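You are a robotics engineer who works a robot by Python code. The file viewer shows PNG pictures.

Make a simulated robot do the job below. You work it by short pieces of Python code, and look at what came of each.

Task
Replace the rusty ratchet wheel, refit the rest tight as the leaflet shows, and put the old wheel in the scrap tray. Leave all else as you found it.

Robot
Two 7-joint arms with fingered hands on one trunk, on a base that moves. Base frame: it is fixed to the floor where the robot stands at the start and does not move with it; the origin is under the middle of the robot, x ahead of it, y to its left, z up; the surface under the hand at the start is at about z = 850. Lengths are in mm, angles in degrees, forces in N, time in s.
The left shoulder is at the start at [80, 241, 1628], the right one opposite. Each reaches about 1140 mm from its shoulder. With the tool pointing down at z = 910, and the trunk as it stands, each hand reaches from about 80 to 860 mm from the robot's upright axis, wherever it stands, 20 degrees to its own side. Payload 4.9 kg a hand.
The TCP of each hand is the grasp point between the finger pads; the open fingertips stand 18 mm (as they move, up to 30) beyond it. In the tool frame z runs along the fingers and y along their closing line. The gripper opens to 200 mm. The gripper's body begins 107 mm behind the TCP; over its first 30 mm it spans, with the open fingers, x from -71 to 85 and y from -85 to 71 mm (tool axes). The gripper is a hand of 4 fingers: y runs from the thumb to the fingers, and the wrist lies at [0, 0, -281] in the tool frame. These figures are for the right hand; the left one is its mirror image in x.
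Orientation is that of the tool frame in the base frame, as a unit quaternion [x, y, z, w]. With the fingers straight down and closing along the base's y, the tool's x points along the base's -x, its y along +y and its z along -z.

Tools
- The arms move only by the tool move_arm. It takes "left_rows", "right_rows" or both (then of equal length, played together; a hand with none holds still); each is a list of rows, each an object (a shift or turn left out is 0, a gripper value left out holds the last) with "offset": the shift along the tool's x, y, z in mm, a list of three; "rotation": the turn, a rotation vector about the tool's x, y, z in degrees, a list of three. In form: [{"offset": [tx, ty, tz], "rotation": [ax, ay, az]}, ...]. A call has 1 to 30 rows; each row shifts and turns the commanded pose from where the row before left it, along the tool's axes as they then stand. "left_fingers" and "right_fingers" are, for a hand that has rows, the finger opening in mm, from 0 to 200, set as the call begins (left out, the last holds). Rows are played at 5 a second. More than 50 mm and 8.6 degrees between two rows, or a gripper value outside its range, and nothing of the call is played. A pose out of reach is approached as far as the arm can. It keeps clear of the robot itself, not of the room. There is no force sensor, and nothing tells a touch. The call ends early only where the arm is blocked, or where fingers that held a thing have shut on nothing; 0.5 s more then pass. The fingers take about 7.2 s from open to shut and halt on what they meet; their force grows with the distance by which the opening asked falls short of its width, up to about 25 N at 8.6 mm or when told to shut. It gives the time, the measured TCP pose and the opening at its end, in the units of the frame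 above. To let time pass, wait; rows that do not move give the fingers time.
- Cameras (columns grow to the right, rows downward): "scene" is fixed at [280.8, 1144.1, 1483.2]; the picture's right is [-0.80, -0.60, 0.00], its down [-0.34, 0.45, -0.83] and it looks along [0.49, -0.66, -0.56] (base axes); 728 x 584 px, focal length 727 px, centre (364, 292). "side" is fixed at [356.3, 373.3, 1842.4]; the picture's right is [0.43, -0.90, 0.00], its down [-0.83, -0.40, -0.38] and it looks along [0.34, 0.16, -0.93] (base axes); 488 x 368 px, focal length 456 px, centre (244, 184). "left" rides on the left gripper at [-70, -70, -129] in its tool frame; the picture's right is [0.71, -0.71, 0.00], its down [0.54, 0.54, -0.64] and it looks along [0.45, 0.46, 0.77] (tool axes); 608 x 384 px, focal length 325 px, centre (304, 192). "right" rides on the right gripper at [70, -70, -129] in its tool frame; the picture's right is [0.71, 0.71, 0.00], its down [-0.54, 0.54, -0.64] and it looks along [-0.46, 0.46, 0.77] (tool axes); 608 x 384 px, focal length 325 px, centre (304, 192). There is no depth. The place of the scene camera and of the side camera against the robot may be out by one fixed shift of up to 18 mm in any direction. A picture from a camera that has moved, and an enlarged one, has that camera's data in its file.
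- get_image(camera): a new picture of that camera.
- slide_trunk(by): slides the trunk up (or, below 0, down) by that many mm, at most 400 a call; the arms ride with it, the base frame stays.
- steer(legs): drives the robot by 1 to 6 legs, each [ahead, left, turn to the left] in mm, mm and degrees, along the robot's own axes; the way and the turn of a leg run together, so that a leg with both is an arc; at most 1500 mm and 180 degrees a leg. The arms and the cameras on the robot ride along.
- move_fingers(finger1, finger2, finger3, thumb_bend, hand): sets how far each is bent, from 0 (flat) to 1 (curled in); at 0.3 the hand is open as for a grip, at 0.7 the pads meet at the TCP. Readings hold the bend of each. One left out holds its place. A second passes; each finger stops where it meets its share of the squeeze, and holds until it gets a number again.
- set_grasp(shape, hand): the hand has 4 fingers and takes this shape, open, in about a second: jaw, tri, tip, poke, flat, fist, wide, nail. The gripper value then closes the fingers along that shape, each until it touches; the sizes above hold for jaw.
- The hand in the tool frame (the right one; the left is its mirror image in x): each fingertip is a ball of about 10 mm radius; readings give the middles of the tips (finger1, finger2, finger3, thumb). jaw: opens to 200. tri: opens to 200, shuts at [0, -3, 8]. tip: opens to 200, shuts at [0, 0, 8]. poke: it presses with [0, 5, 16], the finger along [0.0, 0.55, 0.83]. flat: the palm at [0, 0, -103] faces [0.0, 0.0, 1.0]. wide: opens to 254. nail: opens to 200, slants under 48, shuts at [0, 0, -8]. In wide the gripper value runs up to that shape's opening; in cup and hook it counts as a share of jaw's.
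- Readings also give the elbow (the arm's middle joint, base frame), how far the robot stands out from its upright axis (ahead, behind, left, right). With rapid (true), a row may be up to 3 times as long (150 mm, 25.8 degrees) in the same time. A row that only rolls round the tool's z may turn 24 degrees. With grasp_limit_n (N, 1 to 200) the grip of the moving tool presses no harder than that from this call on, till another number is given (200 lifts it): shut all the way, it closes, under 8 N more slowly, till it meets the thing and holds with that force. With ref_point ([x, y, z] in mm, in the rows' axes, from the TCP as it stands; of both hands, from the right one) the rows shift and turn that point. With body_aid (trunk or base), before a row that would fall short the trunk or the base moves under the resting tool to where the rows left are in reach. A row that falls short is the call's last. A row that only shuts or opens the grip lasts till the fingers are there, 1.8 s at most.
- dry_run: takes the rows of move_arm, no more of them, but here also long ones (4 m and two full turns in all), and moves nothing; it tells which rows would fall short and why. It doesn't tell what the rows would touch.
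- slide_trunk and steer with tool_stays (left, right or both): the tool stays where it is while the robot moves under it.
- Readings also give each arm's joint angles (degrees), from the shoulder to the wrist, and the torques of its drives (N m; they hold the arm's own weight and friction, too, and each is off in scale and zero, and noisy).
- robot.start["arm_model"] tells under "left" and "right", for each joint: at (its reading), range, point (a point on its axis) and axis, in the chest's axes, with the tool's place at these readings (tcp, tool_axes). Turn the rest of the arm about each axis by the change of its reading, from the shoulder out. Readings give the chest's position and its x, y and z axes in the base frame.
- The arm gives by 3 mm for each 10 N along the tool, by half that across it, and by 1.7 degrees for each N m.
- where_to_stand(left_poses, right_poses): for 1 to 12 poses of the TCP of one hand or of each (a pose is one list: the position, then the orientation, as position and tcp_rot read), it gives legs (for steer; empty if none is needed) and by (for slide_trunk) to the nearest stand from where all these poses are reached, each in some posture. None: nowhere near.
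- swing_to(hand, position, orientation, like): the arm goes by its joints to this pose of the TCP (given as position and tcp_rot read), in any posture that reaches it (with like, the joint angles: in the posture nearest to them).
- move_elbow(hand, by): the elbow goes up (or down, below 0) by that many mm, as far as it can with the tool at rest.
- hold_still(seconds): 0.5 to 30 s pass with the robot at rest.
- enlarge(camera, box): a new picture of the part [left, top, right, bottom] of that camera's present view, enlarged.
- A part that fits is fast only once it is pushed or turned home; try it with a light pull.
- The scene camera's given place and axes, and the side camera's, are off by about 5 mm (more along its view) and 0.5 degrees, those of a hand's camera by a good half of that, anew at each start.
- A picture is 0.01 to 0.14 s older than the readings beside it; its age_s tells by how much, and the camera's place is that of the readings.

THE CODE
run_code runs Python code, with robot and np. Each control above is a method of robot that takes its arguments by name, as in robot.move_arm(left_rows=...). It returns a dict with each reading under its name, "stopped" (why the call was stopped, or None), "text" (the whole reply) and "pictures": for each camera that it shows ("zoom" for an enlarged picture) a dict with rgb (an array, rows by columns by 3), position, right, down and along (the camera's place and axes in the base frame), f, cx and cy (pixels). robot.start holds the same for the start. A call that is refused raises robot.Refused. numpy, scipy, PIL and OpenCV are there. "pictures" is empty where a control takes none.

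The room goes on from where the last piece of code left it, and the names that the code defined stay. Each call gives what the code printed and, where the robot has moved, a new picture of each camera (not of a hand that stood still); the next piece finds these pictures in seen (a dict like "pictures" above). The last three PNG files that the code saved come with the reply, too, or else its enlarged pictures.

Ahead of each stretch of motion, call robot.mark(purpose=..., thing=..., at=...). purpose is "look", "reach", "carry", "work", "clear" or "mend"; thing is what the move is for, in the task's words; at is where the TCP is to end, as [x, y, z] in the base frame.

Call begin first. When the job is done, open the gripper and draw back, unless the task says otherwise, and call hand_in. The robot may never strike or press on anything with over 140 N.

Request:
begin()

```text
The code runs in /workdir/runs/start0.
clock: 0.0
left_position: [486.2, 603.1, 1059.0]
left_tcp_rot: [0.0, 1.0, 0.0, 0.0]
left_opening: 200.1
left_shape: jaw
left_bend: [0.3, 0.3, 0.3, 0.3]
left_fingertips: [[-110.2, 0.1, 7.7], [0.4, 110.1, 8.2], [109.7, -0.4, 7.8], [0.2, -110.6, 8.1]]
left_joint angles: [42.9, 14.0, -1.2, 101.1, 0.4, -115.0, 48.4]
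left_joint torques: [-0.5, 23.34, 2.05, 11.73, -0.04, -0.29, 0.23]
left_elbow: [188.5, 339.8, 1203.7]
right_position: [579.1, 97.5, 1054.0]
right_tcp_rot: [0.0, 1.0, -0.001, -0.001]
right_opening: 199.8
right_shape: jaw
right_bend: [0.3, 0.3, 0.3, 0.3]
right_fingertips: [[109.7, -0.1, 8.4], [-0.7, 109.9, 8.1], [-109.3, -0.5, 7.4], [0.2, -110.3, 7.7]]
right_joint angles: [-47.6, 21.8, 17.9, 90.4, -7.0, -111.0, -61.6]
right_joint torques: [-1.24, 24.53, -2.15, 12.99, -0.09, -0.4, 0.19]
right_elbow: [227.8, -103.0, 1224.2]
trunk travel left (down, up): [-646.0, 194.0]
robot x, y, heading: [1.9, 1.0, 0.2]
stands out: [700.0, 300.0, 725.0, 348.0]
chest position: [5.3, 2.7, 1627.8]
chest axes: [[1.0, 0.0, -0.0033], [0.0, 1.0, -0.0022], [0.0033, 0.0022, 1.0]]
at 0 s; pictures: scene, right, left, side
```

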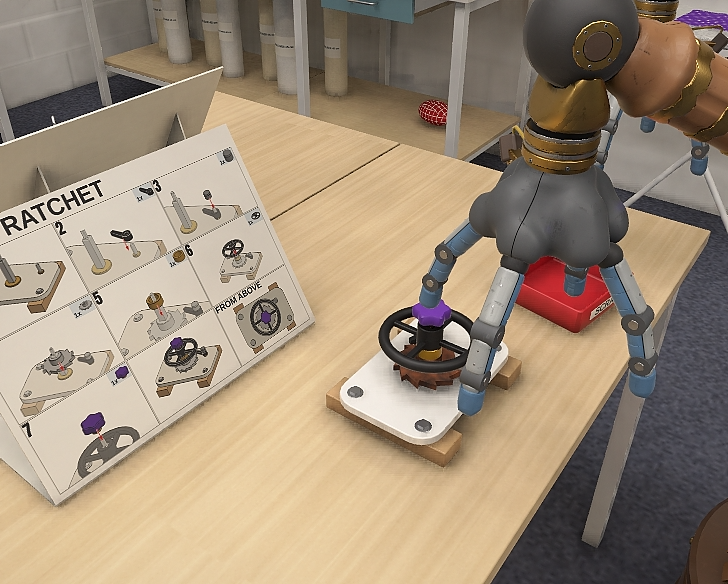

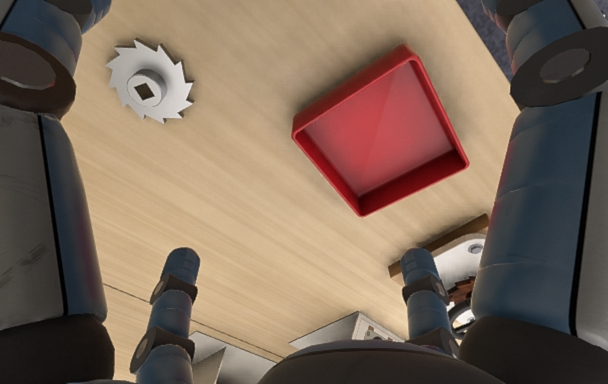

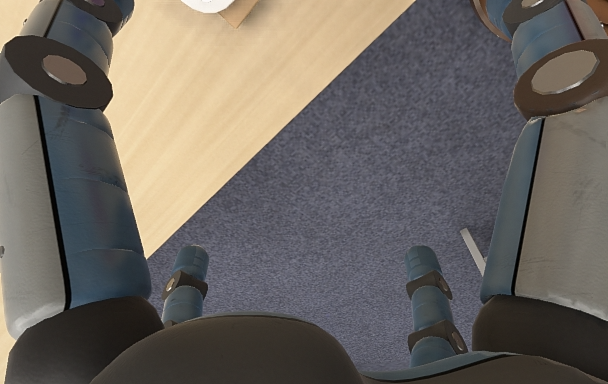

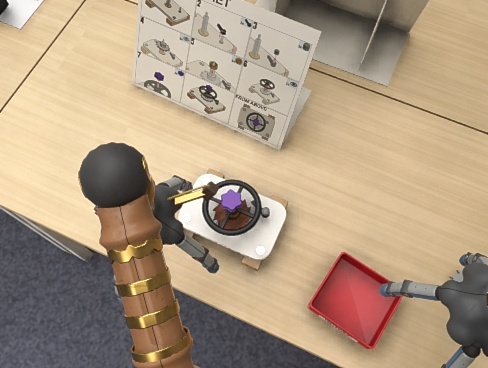

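```python
from PIL import Image
import cv2
def save(p,name,scale=1):
    im=Image.fromarray(np.asarray(p['rgb']).astype(np.uint8))
    if scale!=1: im=im.resize((int(im.width*scale),int(im.height*scale)),Image.LANCZOS)
    im.save(name)
def zoom(cam,box,name,scale=1):
    r=robot.enlarge(camera=cam,box=box)
    p=r['pictures']['zoom']; save(p,name,scale); return p
z1=zoom('scene',[0,130,170,330],'a.png')
z2=zoom('scene',[130,120,320,320],'b.png')
z3=zoom('scene',[0,280,200,510],'c.png')
print(z1['rgb'].shape,{k:v for k,v in z1.items() if k!='rgb'})
print(robot.start.keys()); print(robot.start['arm_model'])
```

```text
(584, 728, 3) {'position': array([ 280.8, 1144.1, 1483.2]), 'right': array([-0.8028, -0.5962,  0.    ]), 'down': array([-0.3367,  0.4534, -0.8253]), 'along': array([ 0.492 , -0.6626, -0.5647]), 'f': 2121.7, 'cx': 1062.9, 'cy': 473.0, 'age_s': 0.036}
dict_keys(['stopped', 'text', 'clock', 'left_position', 'left_tcp_rot', 'left_opening', 'left_shape', 'left_bend', 'left_fingertips', 'left_joint angles', 'left_joint torques', 'left_elbow', 'right_position', 'right_tcp_rot', 'right_opening', 'right_shape', 'right_bend', 'right_fingertips', 'right_joint angles', 'right_joint torques', 'right_elbow', 'trunk travel left (down, up)', 'robot x, y, heading', 'stands out', 'chest position', 'chest axes', 'pictures', 'arm_model'])
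{'left': {'at': [42.91, 14.04, -1.22, 101.11, 0.36, -115.0, 48.43], 'range': [[-107.0, 107.0], [-66.0, 124.0], [-147.0, 147.0], [2.0, 147.0], [-164.0, 164.0], [-115.0, 115.0], [-172.0, 172.0]], 'point': [[74.3, 237.1, 111.2], [74.7, 237.4, 0.9], [98.9, 259.8, -129.1], [185.5, 338.8, -422.3], [287.9, 430.0, -403.1], [477.6, 598.4, -282.9], [478.0, 598.6, -352.9]], 'axis': [[-0.0033, -0.0022, 1.0], [0.6808, -0.7325, 0.0006], [-0.1809, -0.1673, 0.9692], [0.6655, -0.7464, -0.0046], [-0.6758, -0.5998, -0.4284], [0.6635, -0.7482, 0.0011], [-0.0055, -0.0034, 1.0]], 'slides': [False, False, False, False, False, False, False], 'tcp': [479.1, 599.3, -563.6], 'tool_axes': [[-1.0, 0.0001, -0.0055], [0.0001, 1.0, 0.0034], [0.0055, 0.0034, -1.0]]}, 'right': {'at': [-47.62, 21.78, 17.89, 90.43, -7.01, -110.96, -61.61], 'range': [[-107.0, 107.0], [-66.0, 124.0], [-147.0, 147.0], [2.0, 147.0], [-164.0, 164.0], [-115.0, 115.0], [-172.0, 172.0]], 'point': [[74.3, -244.8, 110.2], [74.7, -244.5, -0.1], [108.6, -207.5, -124.5], [221.9, -102.6, -400.0], [340.9, -32.6, -390.2], [570.9, 91.7, -288.1], [571.3, 92.0, -358.1]], 'axis': [[0.0033, 0.0022, -1.0], [0.7387, -0.6741, 0.0009], [0.2531, 0.2761, -0.9272], [0.511, -0.852, -0.1142], [0.8195, 0.4428, 0.3638], [0.4755, -0.8797, -0.0005], [0.0055, 0.0035, -1.0]], 'slides': [False, False, False, False, False, False, False], 'tcp': [572.4, 92.7, -568.8], 'tool_axes': [[-1.0, 0.0, -0.0055], [0.0, 1.0, 0.0035], [0.0055, 0.0035, -1.0]]}}
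at 0 s; pictures: a.png, b.png, c.png
```

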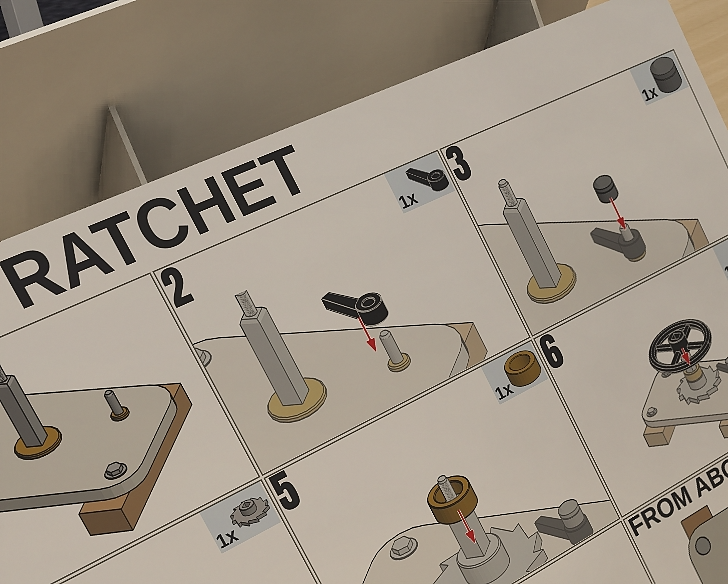

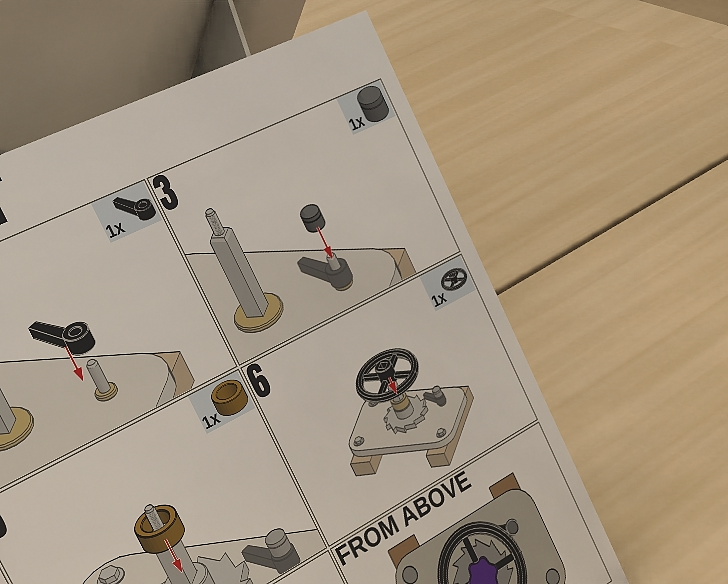

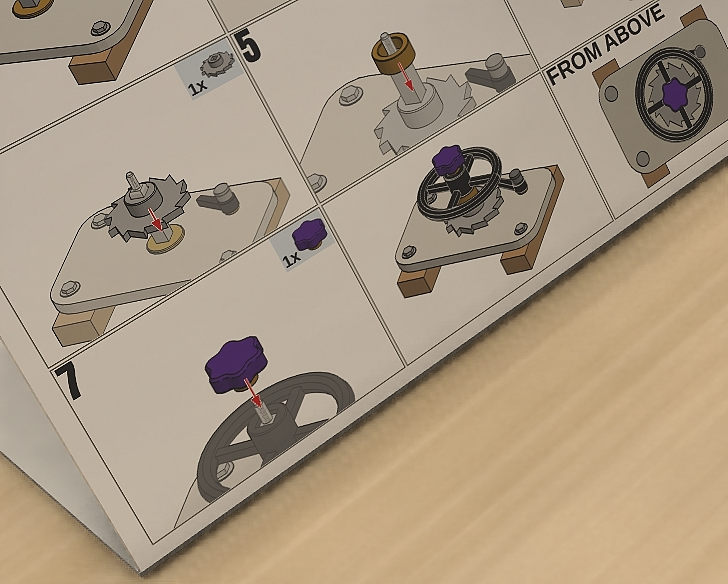

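```python
z1=zoom('scene',[200,255,321,352],'a.png',1.4)
z2=zoom('scene',[370,290,491,395],'b.png',1.4)
z3=zoom('side',[195,170,280,240],'c.png',2)
```

```text
at 0 s; pictures: a.png, b.png, c.png
```

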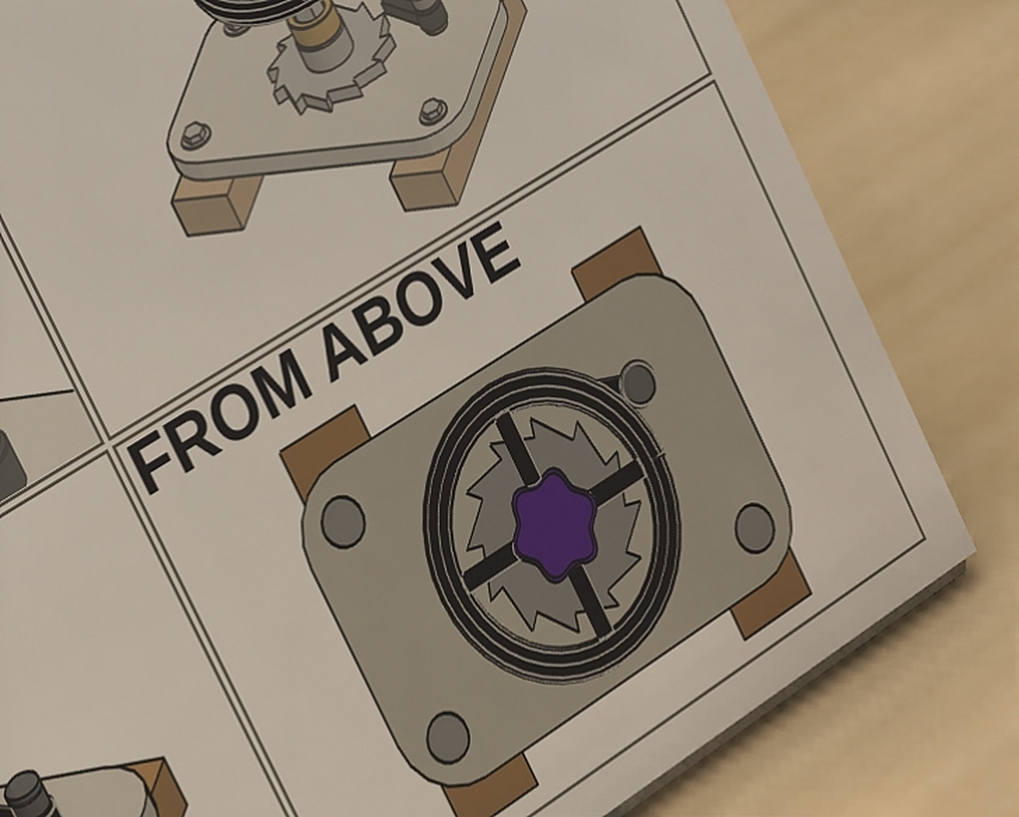

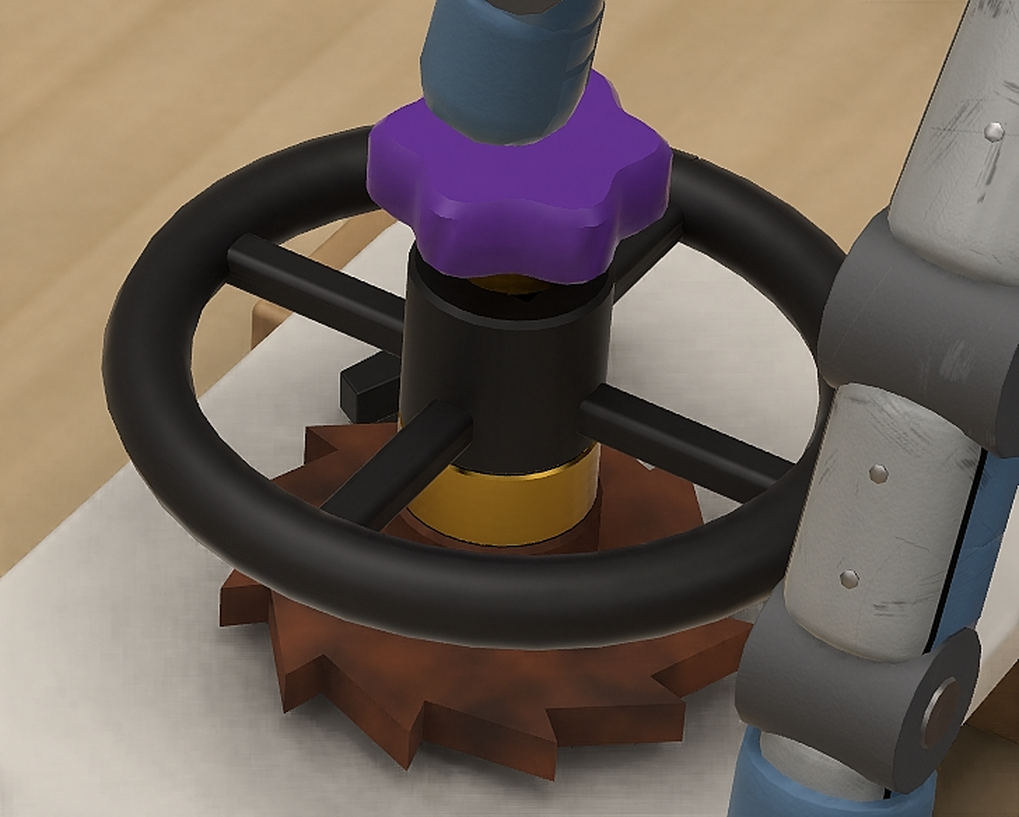

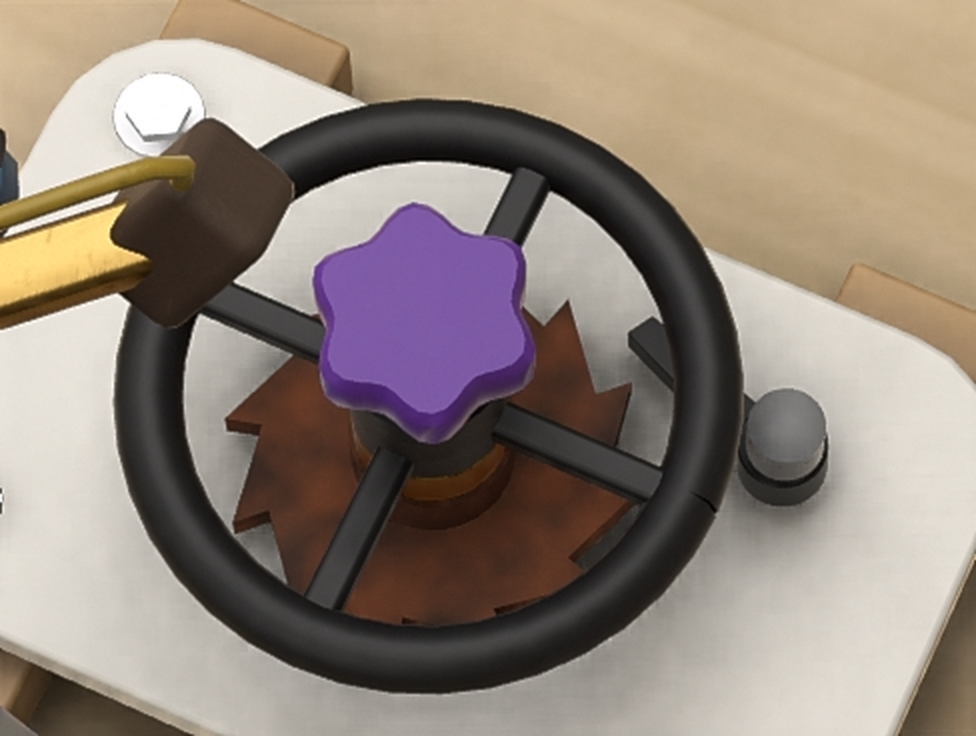

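```python
z4=zoom('scene',[0,310,121,420],'a.png',1.4)
z5=zoom('scene',[100,265,221,362],'b.png',1.4)
z6=zoom('right',[80,25,220,135],'c.png',1.6)
```

```text
at 0 s; pictures: a.png, b.png, c.png
```

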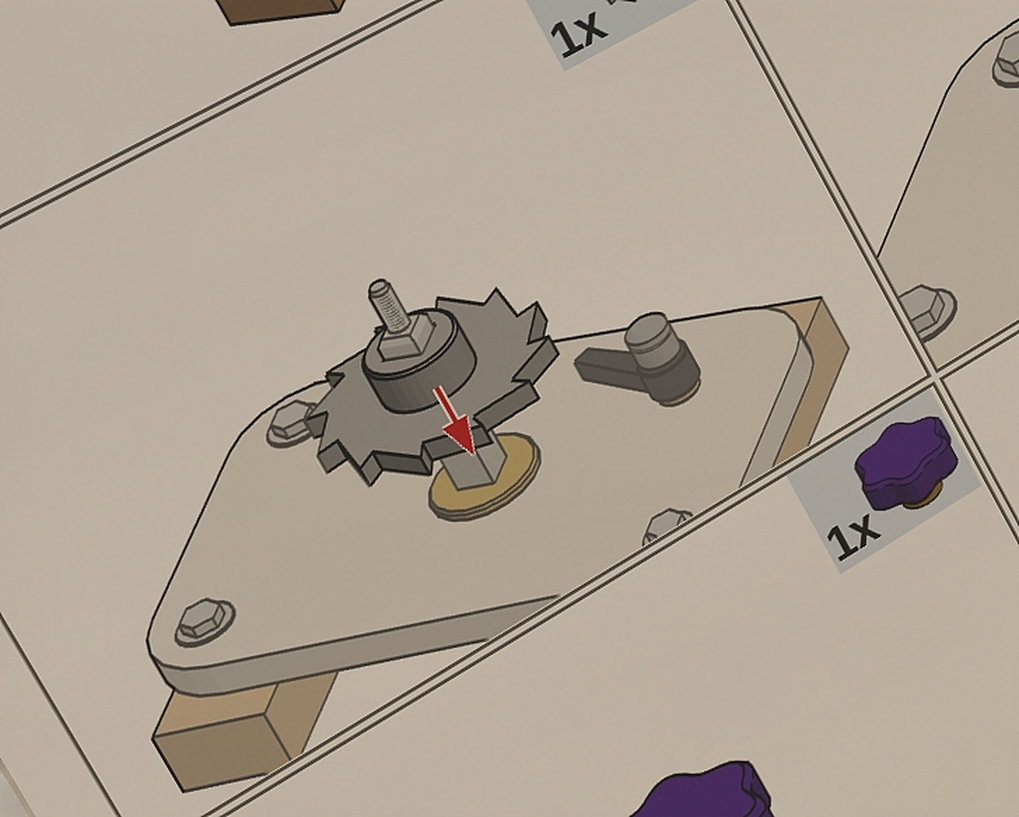

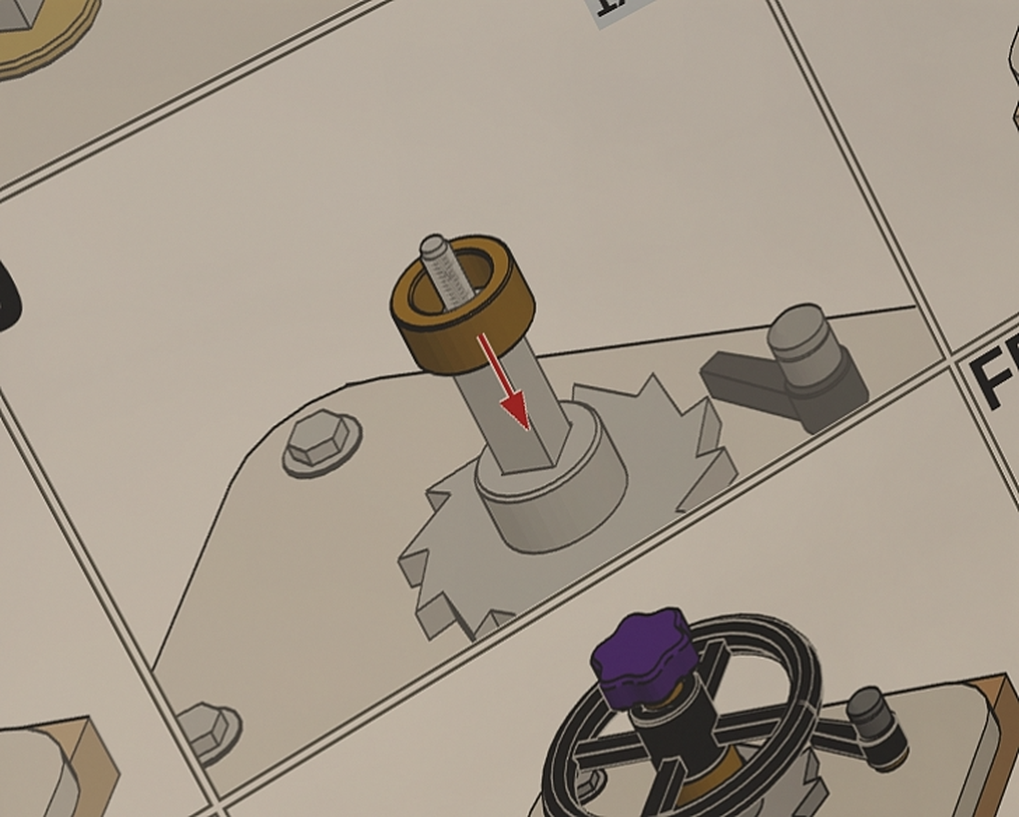

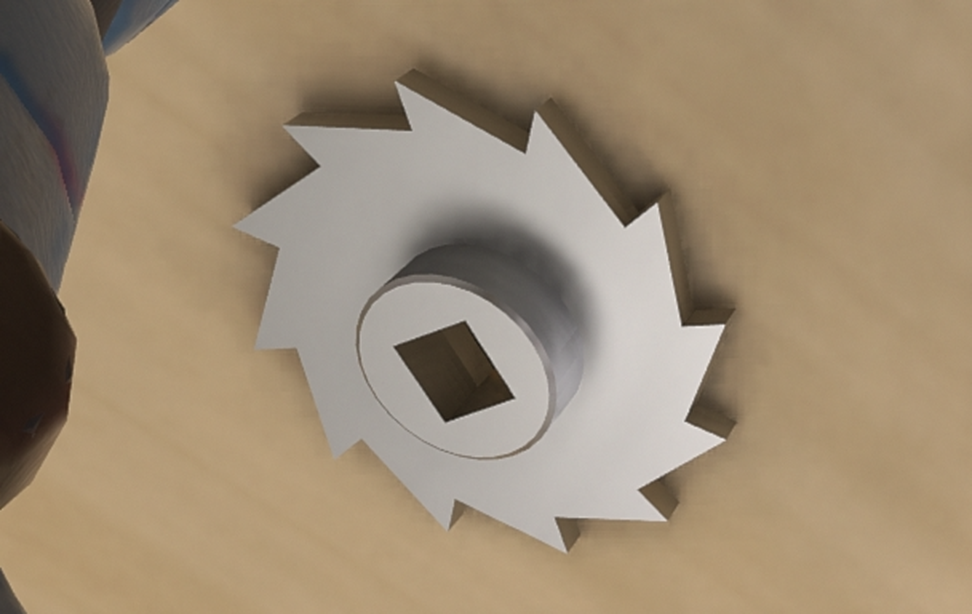

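```python
z7=zoom('side',[125,0,325,150],'a.png',2)
z8=zoom('side',[160,160,300,275],'b.png',2)
z9=zoom('scene',[315,290,535,470],'c.png',1.4)
for k,p in robot.start['pictures'].items(): print(k,{a:b for a,b in p.items() if a!='rgb'})
```

```text
scene {'position': array([ 280.8, 1144.1, 1483.2]), 'right': array([-0.8028, -0.5962,  0.    ]), 'down': array([-0.3367,  0.4534, -0.8253]), 'along': array([ 0.492 , -0.6626, -0.5647]), 'f': 726.6, 'cx': 364.0, 'cy': 292.0, 'age_s': 0.036}
right {'position': array([ 510.6,   26.5, 1184.2]), 'right': array([-0.7078,  0.7064, -0.0011]), 'down': array([0.5415, 0.5435, 0.6415]), 'along': array([ 0.4537,  0.4535, -0.7672]), 'f': 324.8, 'cx': 304.0, 'cy': 192.0, 'age_s': 0.044}
left {'position': array([ 556.1,  533.8, 1186.2]), 'right': array([-0.7073, -0.7069,  0.0009]), 'down': array([-0.5409,  0.5421,  0.6431]), 'along': array([-0.4551,  0.4544, -0.7658]), 'f': 324.8, 'cx': 304.0, 'cy': 192.0, 'age_s': 0.027}
side {'position': array([ 356.3,  373.3, 1842.4]), 'right': array([ 0.433 , -0.9014,  0.    ]), 'down': array([-0.835 , -0.4011, -0.3767]), 'along': array([ 0.3396,  0.1631, -0.9263]), 'f': 456.0, 'cx': 244.0, 'cy': 184.0, 'age_s': 0.041}
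at 0 s; pictures: a.png, b.png, c.png
```

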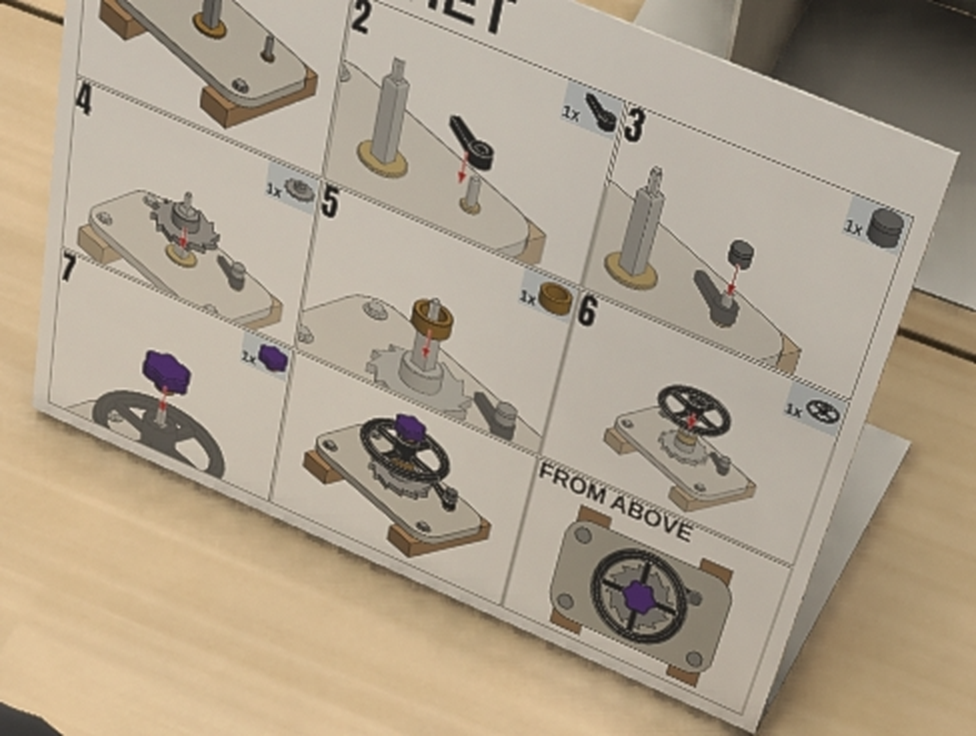

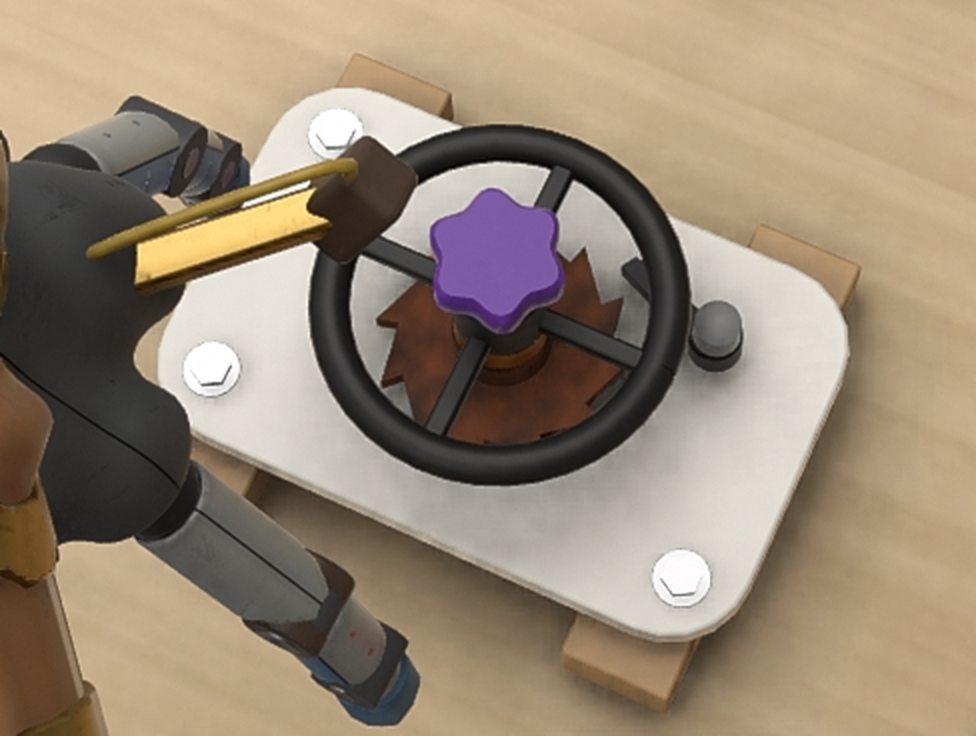

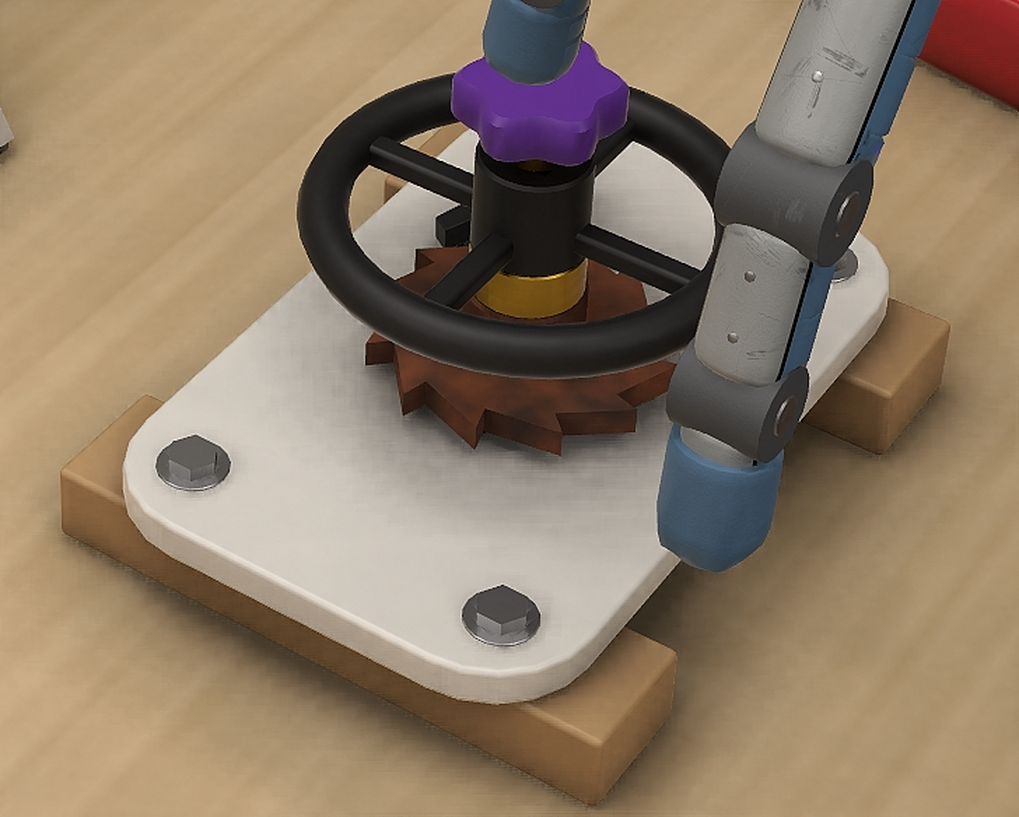

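```python
from scipy.spatial.transform import Rotation as Rot
from scipy.optimize import least_squares
np.set_printoptions(precision=2,suppress=True,linewidth=150)
def ray(p,u,v,s=1):
    u/=s; v/=s
    d=np.array(p['along'])+np.array(p['right'])*(u-p['cx'])/p['f']+np.array(p['down'])*(v-p['cy'])/p['f']
    return np.array(p['position'],float),d/np.linalg.norm(d)
def onz(p,u,v,z,s=1):
    o,d=ray(p,u,v,s); return o+d*(z-o[2])/d[2]
def proj(p,X,s=1):
    d=np.asarray(X,float)-p['position']
    w=d@p['along']
    return np.stack([(d@p['right'])/w*p['f']+p['cx'],(d@p['down'])/w*p['f']+p['cy']],-1)*s
def tri(rays):
    A=np.zeros((3,3));b=np.zeros(3)
    for o,d in rays:
        M=np.eye(3)-np.outer(d,d);A+=M;b+=M@o
    X=np.linalg.solve(A,b)
    return X,[round(float(np.linalg.norm(np.cross(X-o,d))),2) for o,d in rays]
pts={'boltFL':((193,451),(335,127)),'boltNL':((502,601),(211,363)),
 'footNR_topouter':((950,323),(668,698)),'footNR_topinner':((891,395),(563,652)),'footFL_top':((148,395),(357,54))}
for k,(a,b) in pts.items(): print(k,tri([ray(z9,*a,1.4),ray(z8,*b,2)]))
print('knob',tri([ray(z2,520,143,1.4),ray(z3,422,309,2)]))
print('pawl tip',tri([ray(z2,350,385,1.4),ray(z3,642,326,2)]))
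print('spoke far end',tri([ray(z2,238,243,1.4),ray(z3,532,172,2)]))
print('new wheel',onz(z6,455,370,870,1.6))
P=robot.start['pictures']
print('tray',[onz(P['right'],*q,880) for q in [(406,44),(470,166),(361,217),(292,133)]])
print('tray side',[onz(P['side'],*q,880) for q in [(343,252),(405,292),(373,349),(308,305)]])
za=zoom('scene',[410,230,680,430],'a.png',1.4)
zb=zoom('left',[160,0,280,70],'b.png',1.6)
zc=zoom('right',[380,200,500,350],'c.png',1.6)
```

```text
boltFL (array([678.82, 622.99, 891.48]), [1.82, 1.82])
boltNL (array([582.92, 620.85, 891.18]), [1.83, 1.83])
footNR_topouter (array([550.15, 432.44, 872.07]), [1.79, 1.79])
footNR_topinner (array([549.08, 470.8 , 872.07]), [1.94, 1.94])
footFL_top (array([697.92, 623.79, 904.6 ]), [2.62, 2.62])
knob (array([632.24, 534.15, 980.56]), [1.23, 1.23])
pawl tip (array([676.84, 506.91, 895.33]), [2.05, 2.05])
spoke far end (array([682.01, 534.94, 939.64]), [1.73, 1.73])
new wheel [716.74   6.23 870.  ]
tray [array([506.2 , 149.25, 880.  ]), array([528.65, 312.84, 880.  ]), array([667.85, 288.88, 880.  ]), array([641.92, 139.64, 880.  ])]
tray side [array([659.07, 282.78, 880.  ]), array([635.6 , 136.23, 880.  ]), array([501.17, 158.62, 880.  ]), array([523.98, 307.8 , 880.  ])]
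at 0 s; pictures: a.png, b.png, c.png
```

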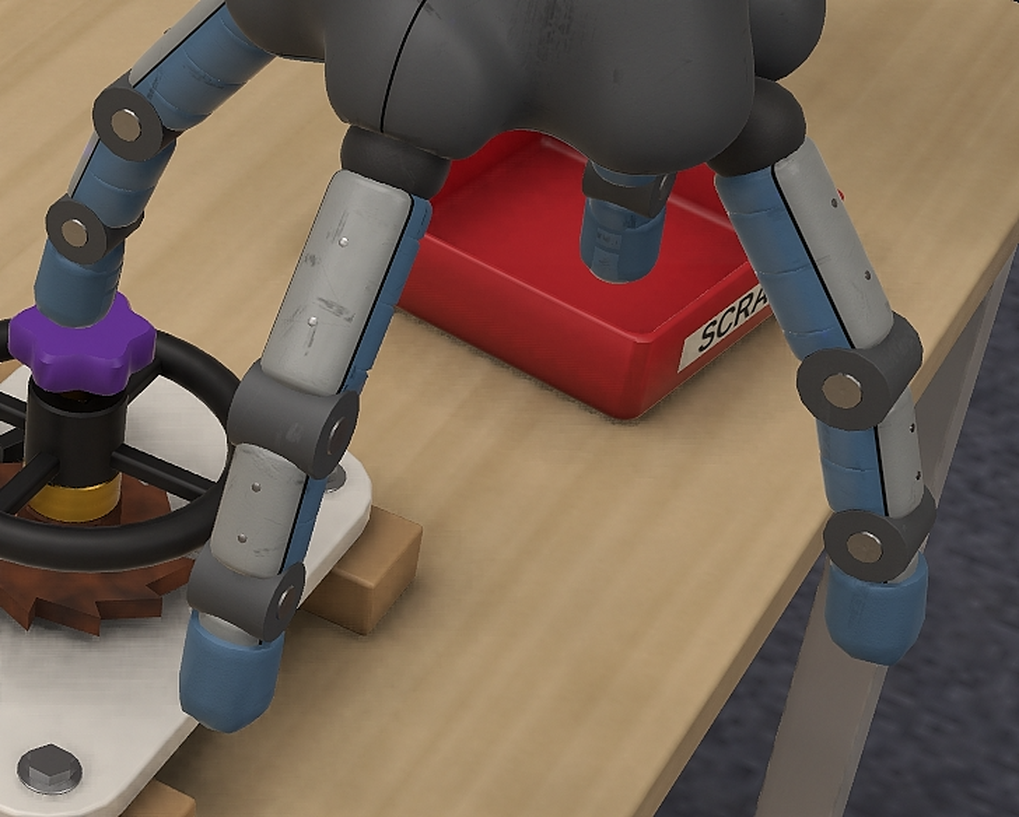

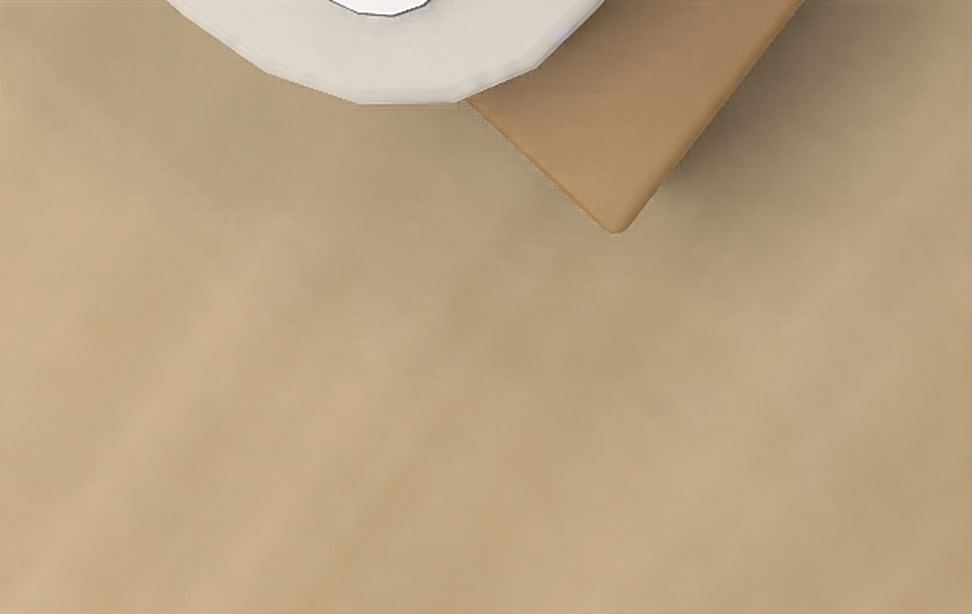

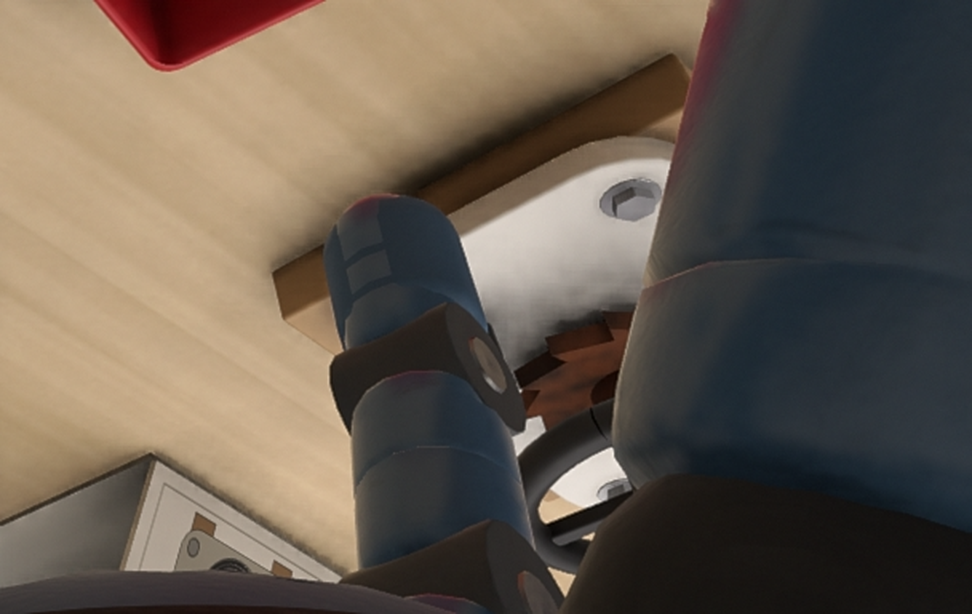

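```python
def pose(r,h='left'):
    return np.array(r[h+'_position'],float),Rot.from_quat(r[h+'_tcp_rot'])
def tips(r,h='left'):
    p,R=pose(r,h); return p+R.apply(np.array(r[h+'_fingertips'],float))
def circ(c,r,n=72):
    a=np.linspace(0,2*np.pi,n+1); return np.array(c,float)+np.stack([r*np.cos(a),r*np.sin(a),0*a],1)
def draw(p,name,s,lines=(),balls=(),dots=(),gain=1.0):
    im=np.array(Image.fromarray(np.asarray(p['rgb']).astype(np.uint8)).resize((int(p['rgb'].shape[1]*s),int(p['rgb'].shape[0]*s)),Image.LANCZOS))
    if gain!=1: im=(255*(im/255.)**(1/gain)).astype(np.uint8)
    for L in lines:
        q=proj(p,L,s)-0.5; cv2.polylines(im,[np.round(q*16).astype(np.int32)],False,(0,255,0),1,cv2.LINE_AA,4)
    for c,r in balls:
        q=proj(p,c,s)-0.5; w=(np.array(c)-p['position'])@p['along']
        cv2.circle(im,tuple(int(v) for v in np.round(q*16)),int(r/w*p['f']*s*16),(255,255,0),1,cv2.LINE_AA,4)
    for c in dots:
        q=proj(p,c,s)-0.5; cv2.circle(im,tuple(int(v) for v in np.round(q*16)),32,(255,0,0),-1,cv2.LINE_AA,4)
    Image.fromarray(im).save(name)
def ortho(p,z,x0,x1,y0,y1,res,gain=1.0):
    # picture: up=+x, left=+y
    xs=x1-(np.arange(int((x1-x0)/res))+.5)*res; ys=y1-(np.arange(int((y1-y0)/res))+.5)*res
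    X,Y=np.meshgrid(xs,ys,indexing='ij'); W=np.stack([X,Y,0*X+z],-1)
    q=(proj(p,W)-0.5).astype(np.float32)
    im=cv2.remap(np.asarray(p['rgb']).astype(np.uint8),q[...,0],q[...,1],cv2.INTER_CUBIC)
    if gain!=1: im=(255*(im/255.)**(1/gain)).astype(np.uint8)
    return im
S0=robot.start
draw(za,'a.png',1.4,balls=[(t,10) for t in tips(S0)])
draw(P['side'],'b.png',2.5,balls=[(t,10) for t in list(tips(S0))+list(tips(S0,'right'))])
o=np.vstack([ortho(P[c],850,400,1000,-150,950,1.2) for c in ('side','scene')])
for k in range(2):
    for x in range(400,1001,100): cv2.line(o,(0,k*500+int((1000-x)/1.2)),(916,k*500+int((1000-x)/1.2)),(0,0,255),1); cv2.putText(o,str(x),(0,k*500+int((1000-x)/1.2)),0,.4,(0,255,0))
for y in range(-100,951,100): cv2.line(o,(int((950-y)/1.2),0),(int((950-y)/1.2),1000),(0,0,255),1); cv2.putText(o,str(y),(int((950-y)/1.2),12),0,.4,(0,255,0))
Image.fromarray(o).save('c.png')
print(tri([ray(zb,616,232,1.6),ray(z9,600,746,1.4)]),onz(z9,600,746,872,1.4))
```

```text
(array([547.33, 629.99, 870.35]), [1.47, 1.47]) [548.02 631.82 872.  ]
at 0 s; pictures: a.png, b.png, c.png
```

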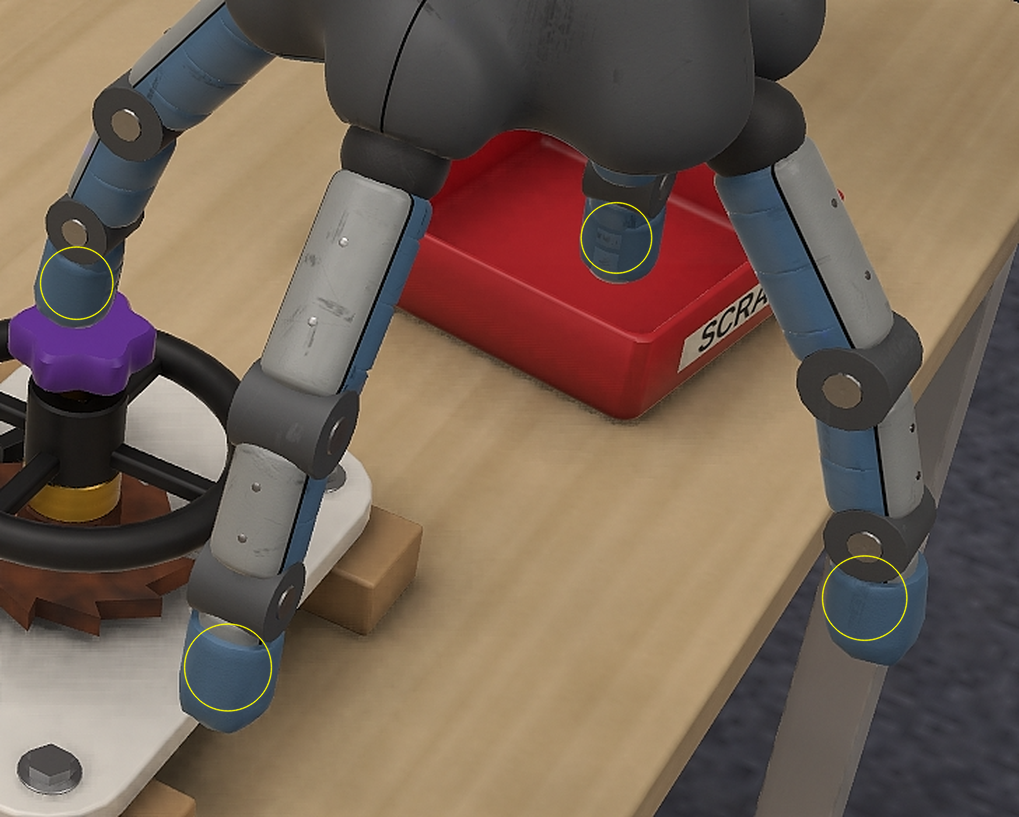

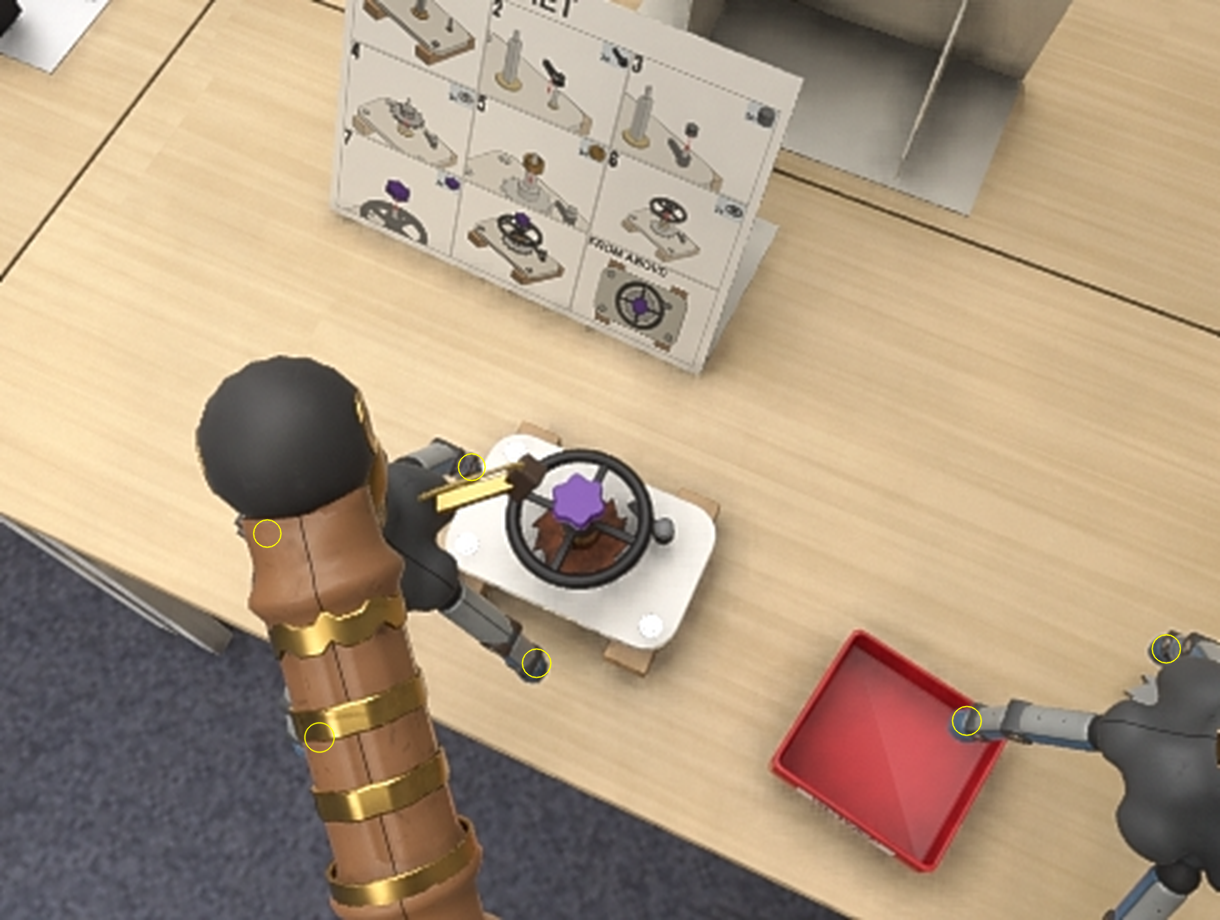

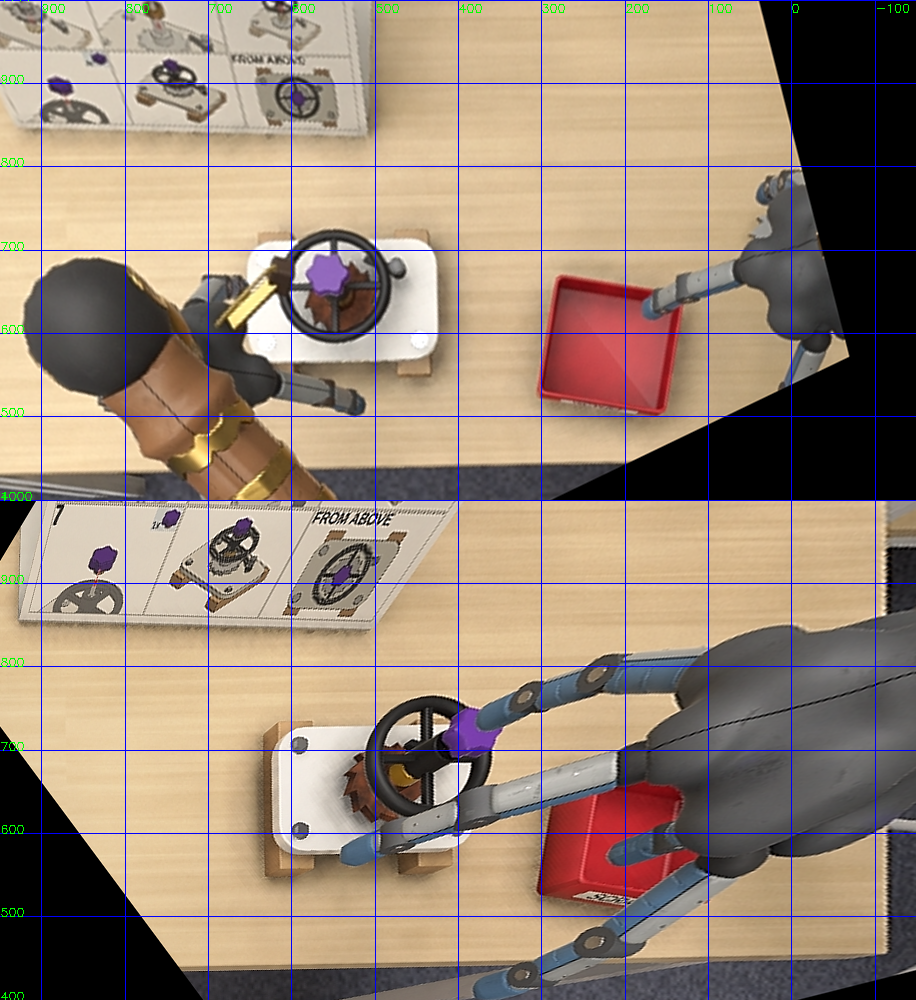

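```python
R0=Rot.from_quat([0,1,0,0])
def RY(yaw): return Rot.from_euler('z',yaw,degrees=True)*R0
cmd={'left':np.array([*S0['left_position'],0.]),'right':np.array([*S0['right_position'],0.])}
def torows(start,poses):
    rows=[];a=np.array(start,float)
    for b in poses:
        b=np.array(b,float); row={}
        off=RY(a[3]).inv().apply(b[:3]-a[:3])
        row['offset']=[float(v) for v in off]; row['rotation']=[0.,0.,float(-(b[3]-a[3]))]
        rows.append(row);a=b
    return rows
def plan(start,wps,v=35,w=8.3,rad=25,ease=True,nmin=1):
    W=[np.array(start,float)]+[np.array(q,float) for q in wps]
    D=[W[0]]
    for i in range(1,len(W)-1):
        a,b,c=W[i-1],W[i],W[i+1]
        la=np.linalg.norm((b-a)[:3]);lc=np.linalg.norm((c-b)[:3])
        fa=min(.5,rad/max(la,1e-6));fc=min(.5,rad/max(lc,1e-6))
        p0=b+(a-b)*fa;p2=b+(c-b)*fc
        for t in np.linspace(0,1,12): D.append((1-t)**2*p0+2*t*(1-t)*b+t*t*p2)
    D.append(W[-1]);D=np.array(D);d=np.diff(D,axis=0)
    c=np.maximum(np.linalg.norm(d[:,:3],axis=1)/v,np.abs(d[:,3])/w);s=np.r_[0,np.cumsum(c)]
    n=max(nmin,int(np.ceil(s[-1])))
    while True:
        k=np.arange(n); wt=np.minimum(1,np.minimum(k+1,n-k)/2.5) if ease else np.ones(n)
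        if wt.sum()>=s[-1]-1e-9: break
        n+=1
    t=np.cumsum(wt)/wt.sum()*s[-1]
    return np.stack([np.interp(t,s,D[:,j]) for j in range(4)],1)
def yawof(R): 
    e=(R*R0.inv()); M=e.as_matrix(); return np.degrees(np.arctan2(M[1,0],M[0,0])),np.degrees(M[:2,2])
last=S0
def rep(r,h='left'):
    p,R=pose(r,h);y,t=yawof(R)
    print(f"t={r['clock']} stop={r['stopped']} pos={p} yaw={y:.2f} tilt={t} cmd={cmd[h]} err={p-cmd[h][:3]} dyaw={(y-cmd[h][3]+180)%360-180:.2f} open={r[h+'_opening']}")
    print('  q',r[h+'_joint angles'],'tau',r[h+'_joint torques']); print('  tips',r[h+'_fingertips'])
def play(poses,h='left',fingers=None,quiet=False,**kw):
    global last
    poses=np.array(poses,float)
    for i in range(0,len(poses),30):
        ch=poses[i:i+30]; a={h+'_rows':torows(cmd[h],ch)}
        if fingers is not None and i==0: a[h+'_fingers']=fingers
        r=robot.move_arm(**a,**kw); cmd[h]=ch[-1].copy(); last=r
        if r['stopped']: print(r['text']); break
    if not quiet: rep(r,h)
    return r
def go(wps,h='left',fingers=None,v=35,w=8.3,rad=25,ease=True,nmin=1,**kw):
    return play(plan(cmd[h],wps,v,w,rad,ease,nmin),h,fingers,**kw)
def dry(wps,h='left'):
    r=robot.dry_run(**{h+'_rows':torows(cmd[h],wps)}); print(r['text'])
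L=np.array([onz(z3,*q,980,2) for q in [(413,205),(520,250),(528,350),(430,415),(325,375),(316,272)]])
c=L.mean(0);print(c,np.linalg.norm(L-c,axis=1),np.degrees(np.arctan2(*(L-c)[:,1::-1].T))%60)
dry([[600,550,1050,-110],[632,535,1020,-215],[632,535,975,-215],[632,535,975,-60],[632,535,975,100],[632,535,1060,100]])
for q in ([545,745,870,0],[700,365,870,0],[770,350,870,0],[717,6,875,0],[585,222,880,0],[585,222,1020,0],[600,720,870,0]):
    print(q);dry([[632,535,1030,0],q])
```

```text
[630.85 533.71 980.  ] [21.84 22.49 21.83 21.16 22.51 21.94] [30.84 29.26 34.19 30.36 31.06 34.5 ]
every row is in reach
left fingertips at the last pose, as now bent (base frame): [[612.0, 643.0, 1053.0], [522.0, 516.0, 1053.0], [650.0, 426.0, 1053.0], [739.0, 554.0, 1053.0]]
[545, 745, 870, 0]
every row is in reach
left fingertips at the last pose, as now bent (base frame): [[654.0, 745.0, 863.0], [544.0, 855.0, 863.0], [434.0, 745.0, 863.0], [544.0, 635.0, 863.0]]
[700, 365, 870, 0]
every row is in reach
left fingertips at the last pose, as now bent (base frame): [[809.0, 365.0, 863.0], [699.0, 475.0, 863.0], [589.0, 365.0, 863.0], [699.0, 255.0, 863.0]]
[770, 350, 870, 0]
every row is in reach
left fingertips at the last pose, as now bent (base frame): [[879.0, 350.0, 863.0], [769.0, 460.0, 863.0], [659.0, 350.0, 863.0], [769.0, 240.0, 863.0]]
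[717, 6, 875, 0]
left hand would fall short: row 2 (row 2: the arm would meet the other arm; short by 138.0 mm and 0.0 degrees; the last pose is in reach with the trunk moved by -350.0 mm; with body_aid the robot looks for a place from which the rows are in reach)
left fingertips at the last pose, as now bent (base frame): [[826.0, 6.0, 868.0], [716.0, 116.0, 868.0], [606.0, 6.0, 868.0], [716.0, -104.0, 868.0]]
[585, 222, 880, 0]
left hand would fall short: row 2 (row 2: the arm would meet the other arm; short by 23.0 mm and 0.0 degrees; the last pose is in reach with the trunk moved by -50.0 mm; with body_aid the robot looks for a place from which the rows are in reach)
left fingertips at the last pose, as now bent (base frame): [[694.0, 222.0, 873.0], [584.0, 332.0, 873.0], [474.0, 222.0, 873.0], [584.0, 112.0, 873.0]]
[585, 222, 1020, 0]
every row is in reach
left fingertips at the last pose, as now bent (base frame): [[694.0, 222.0, 1013.0], [584.0, 332.0, 1013.0], [474.0, 222.0, 1013.0], [584.0, 112.0, 1013.0]]
[600, 720, 870, 0]
every row is in reach
left fingertips at the last pose, as now bent (base frame): [[709.0, 720.0, 863.0], [599.0, 830.0, 863.0], [489.0, 720.0, 863.0], [599.0, 610.0, 863.0]]
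at 0 s; pictures: scene, side
```

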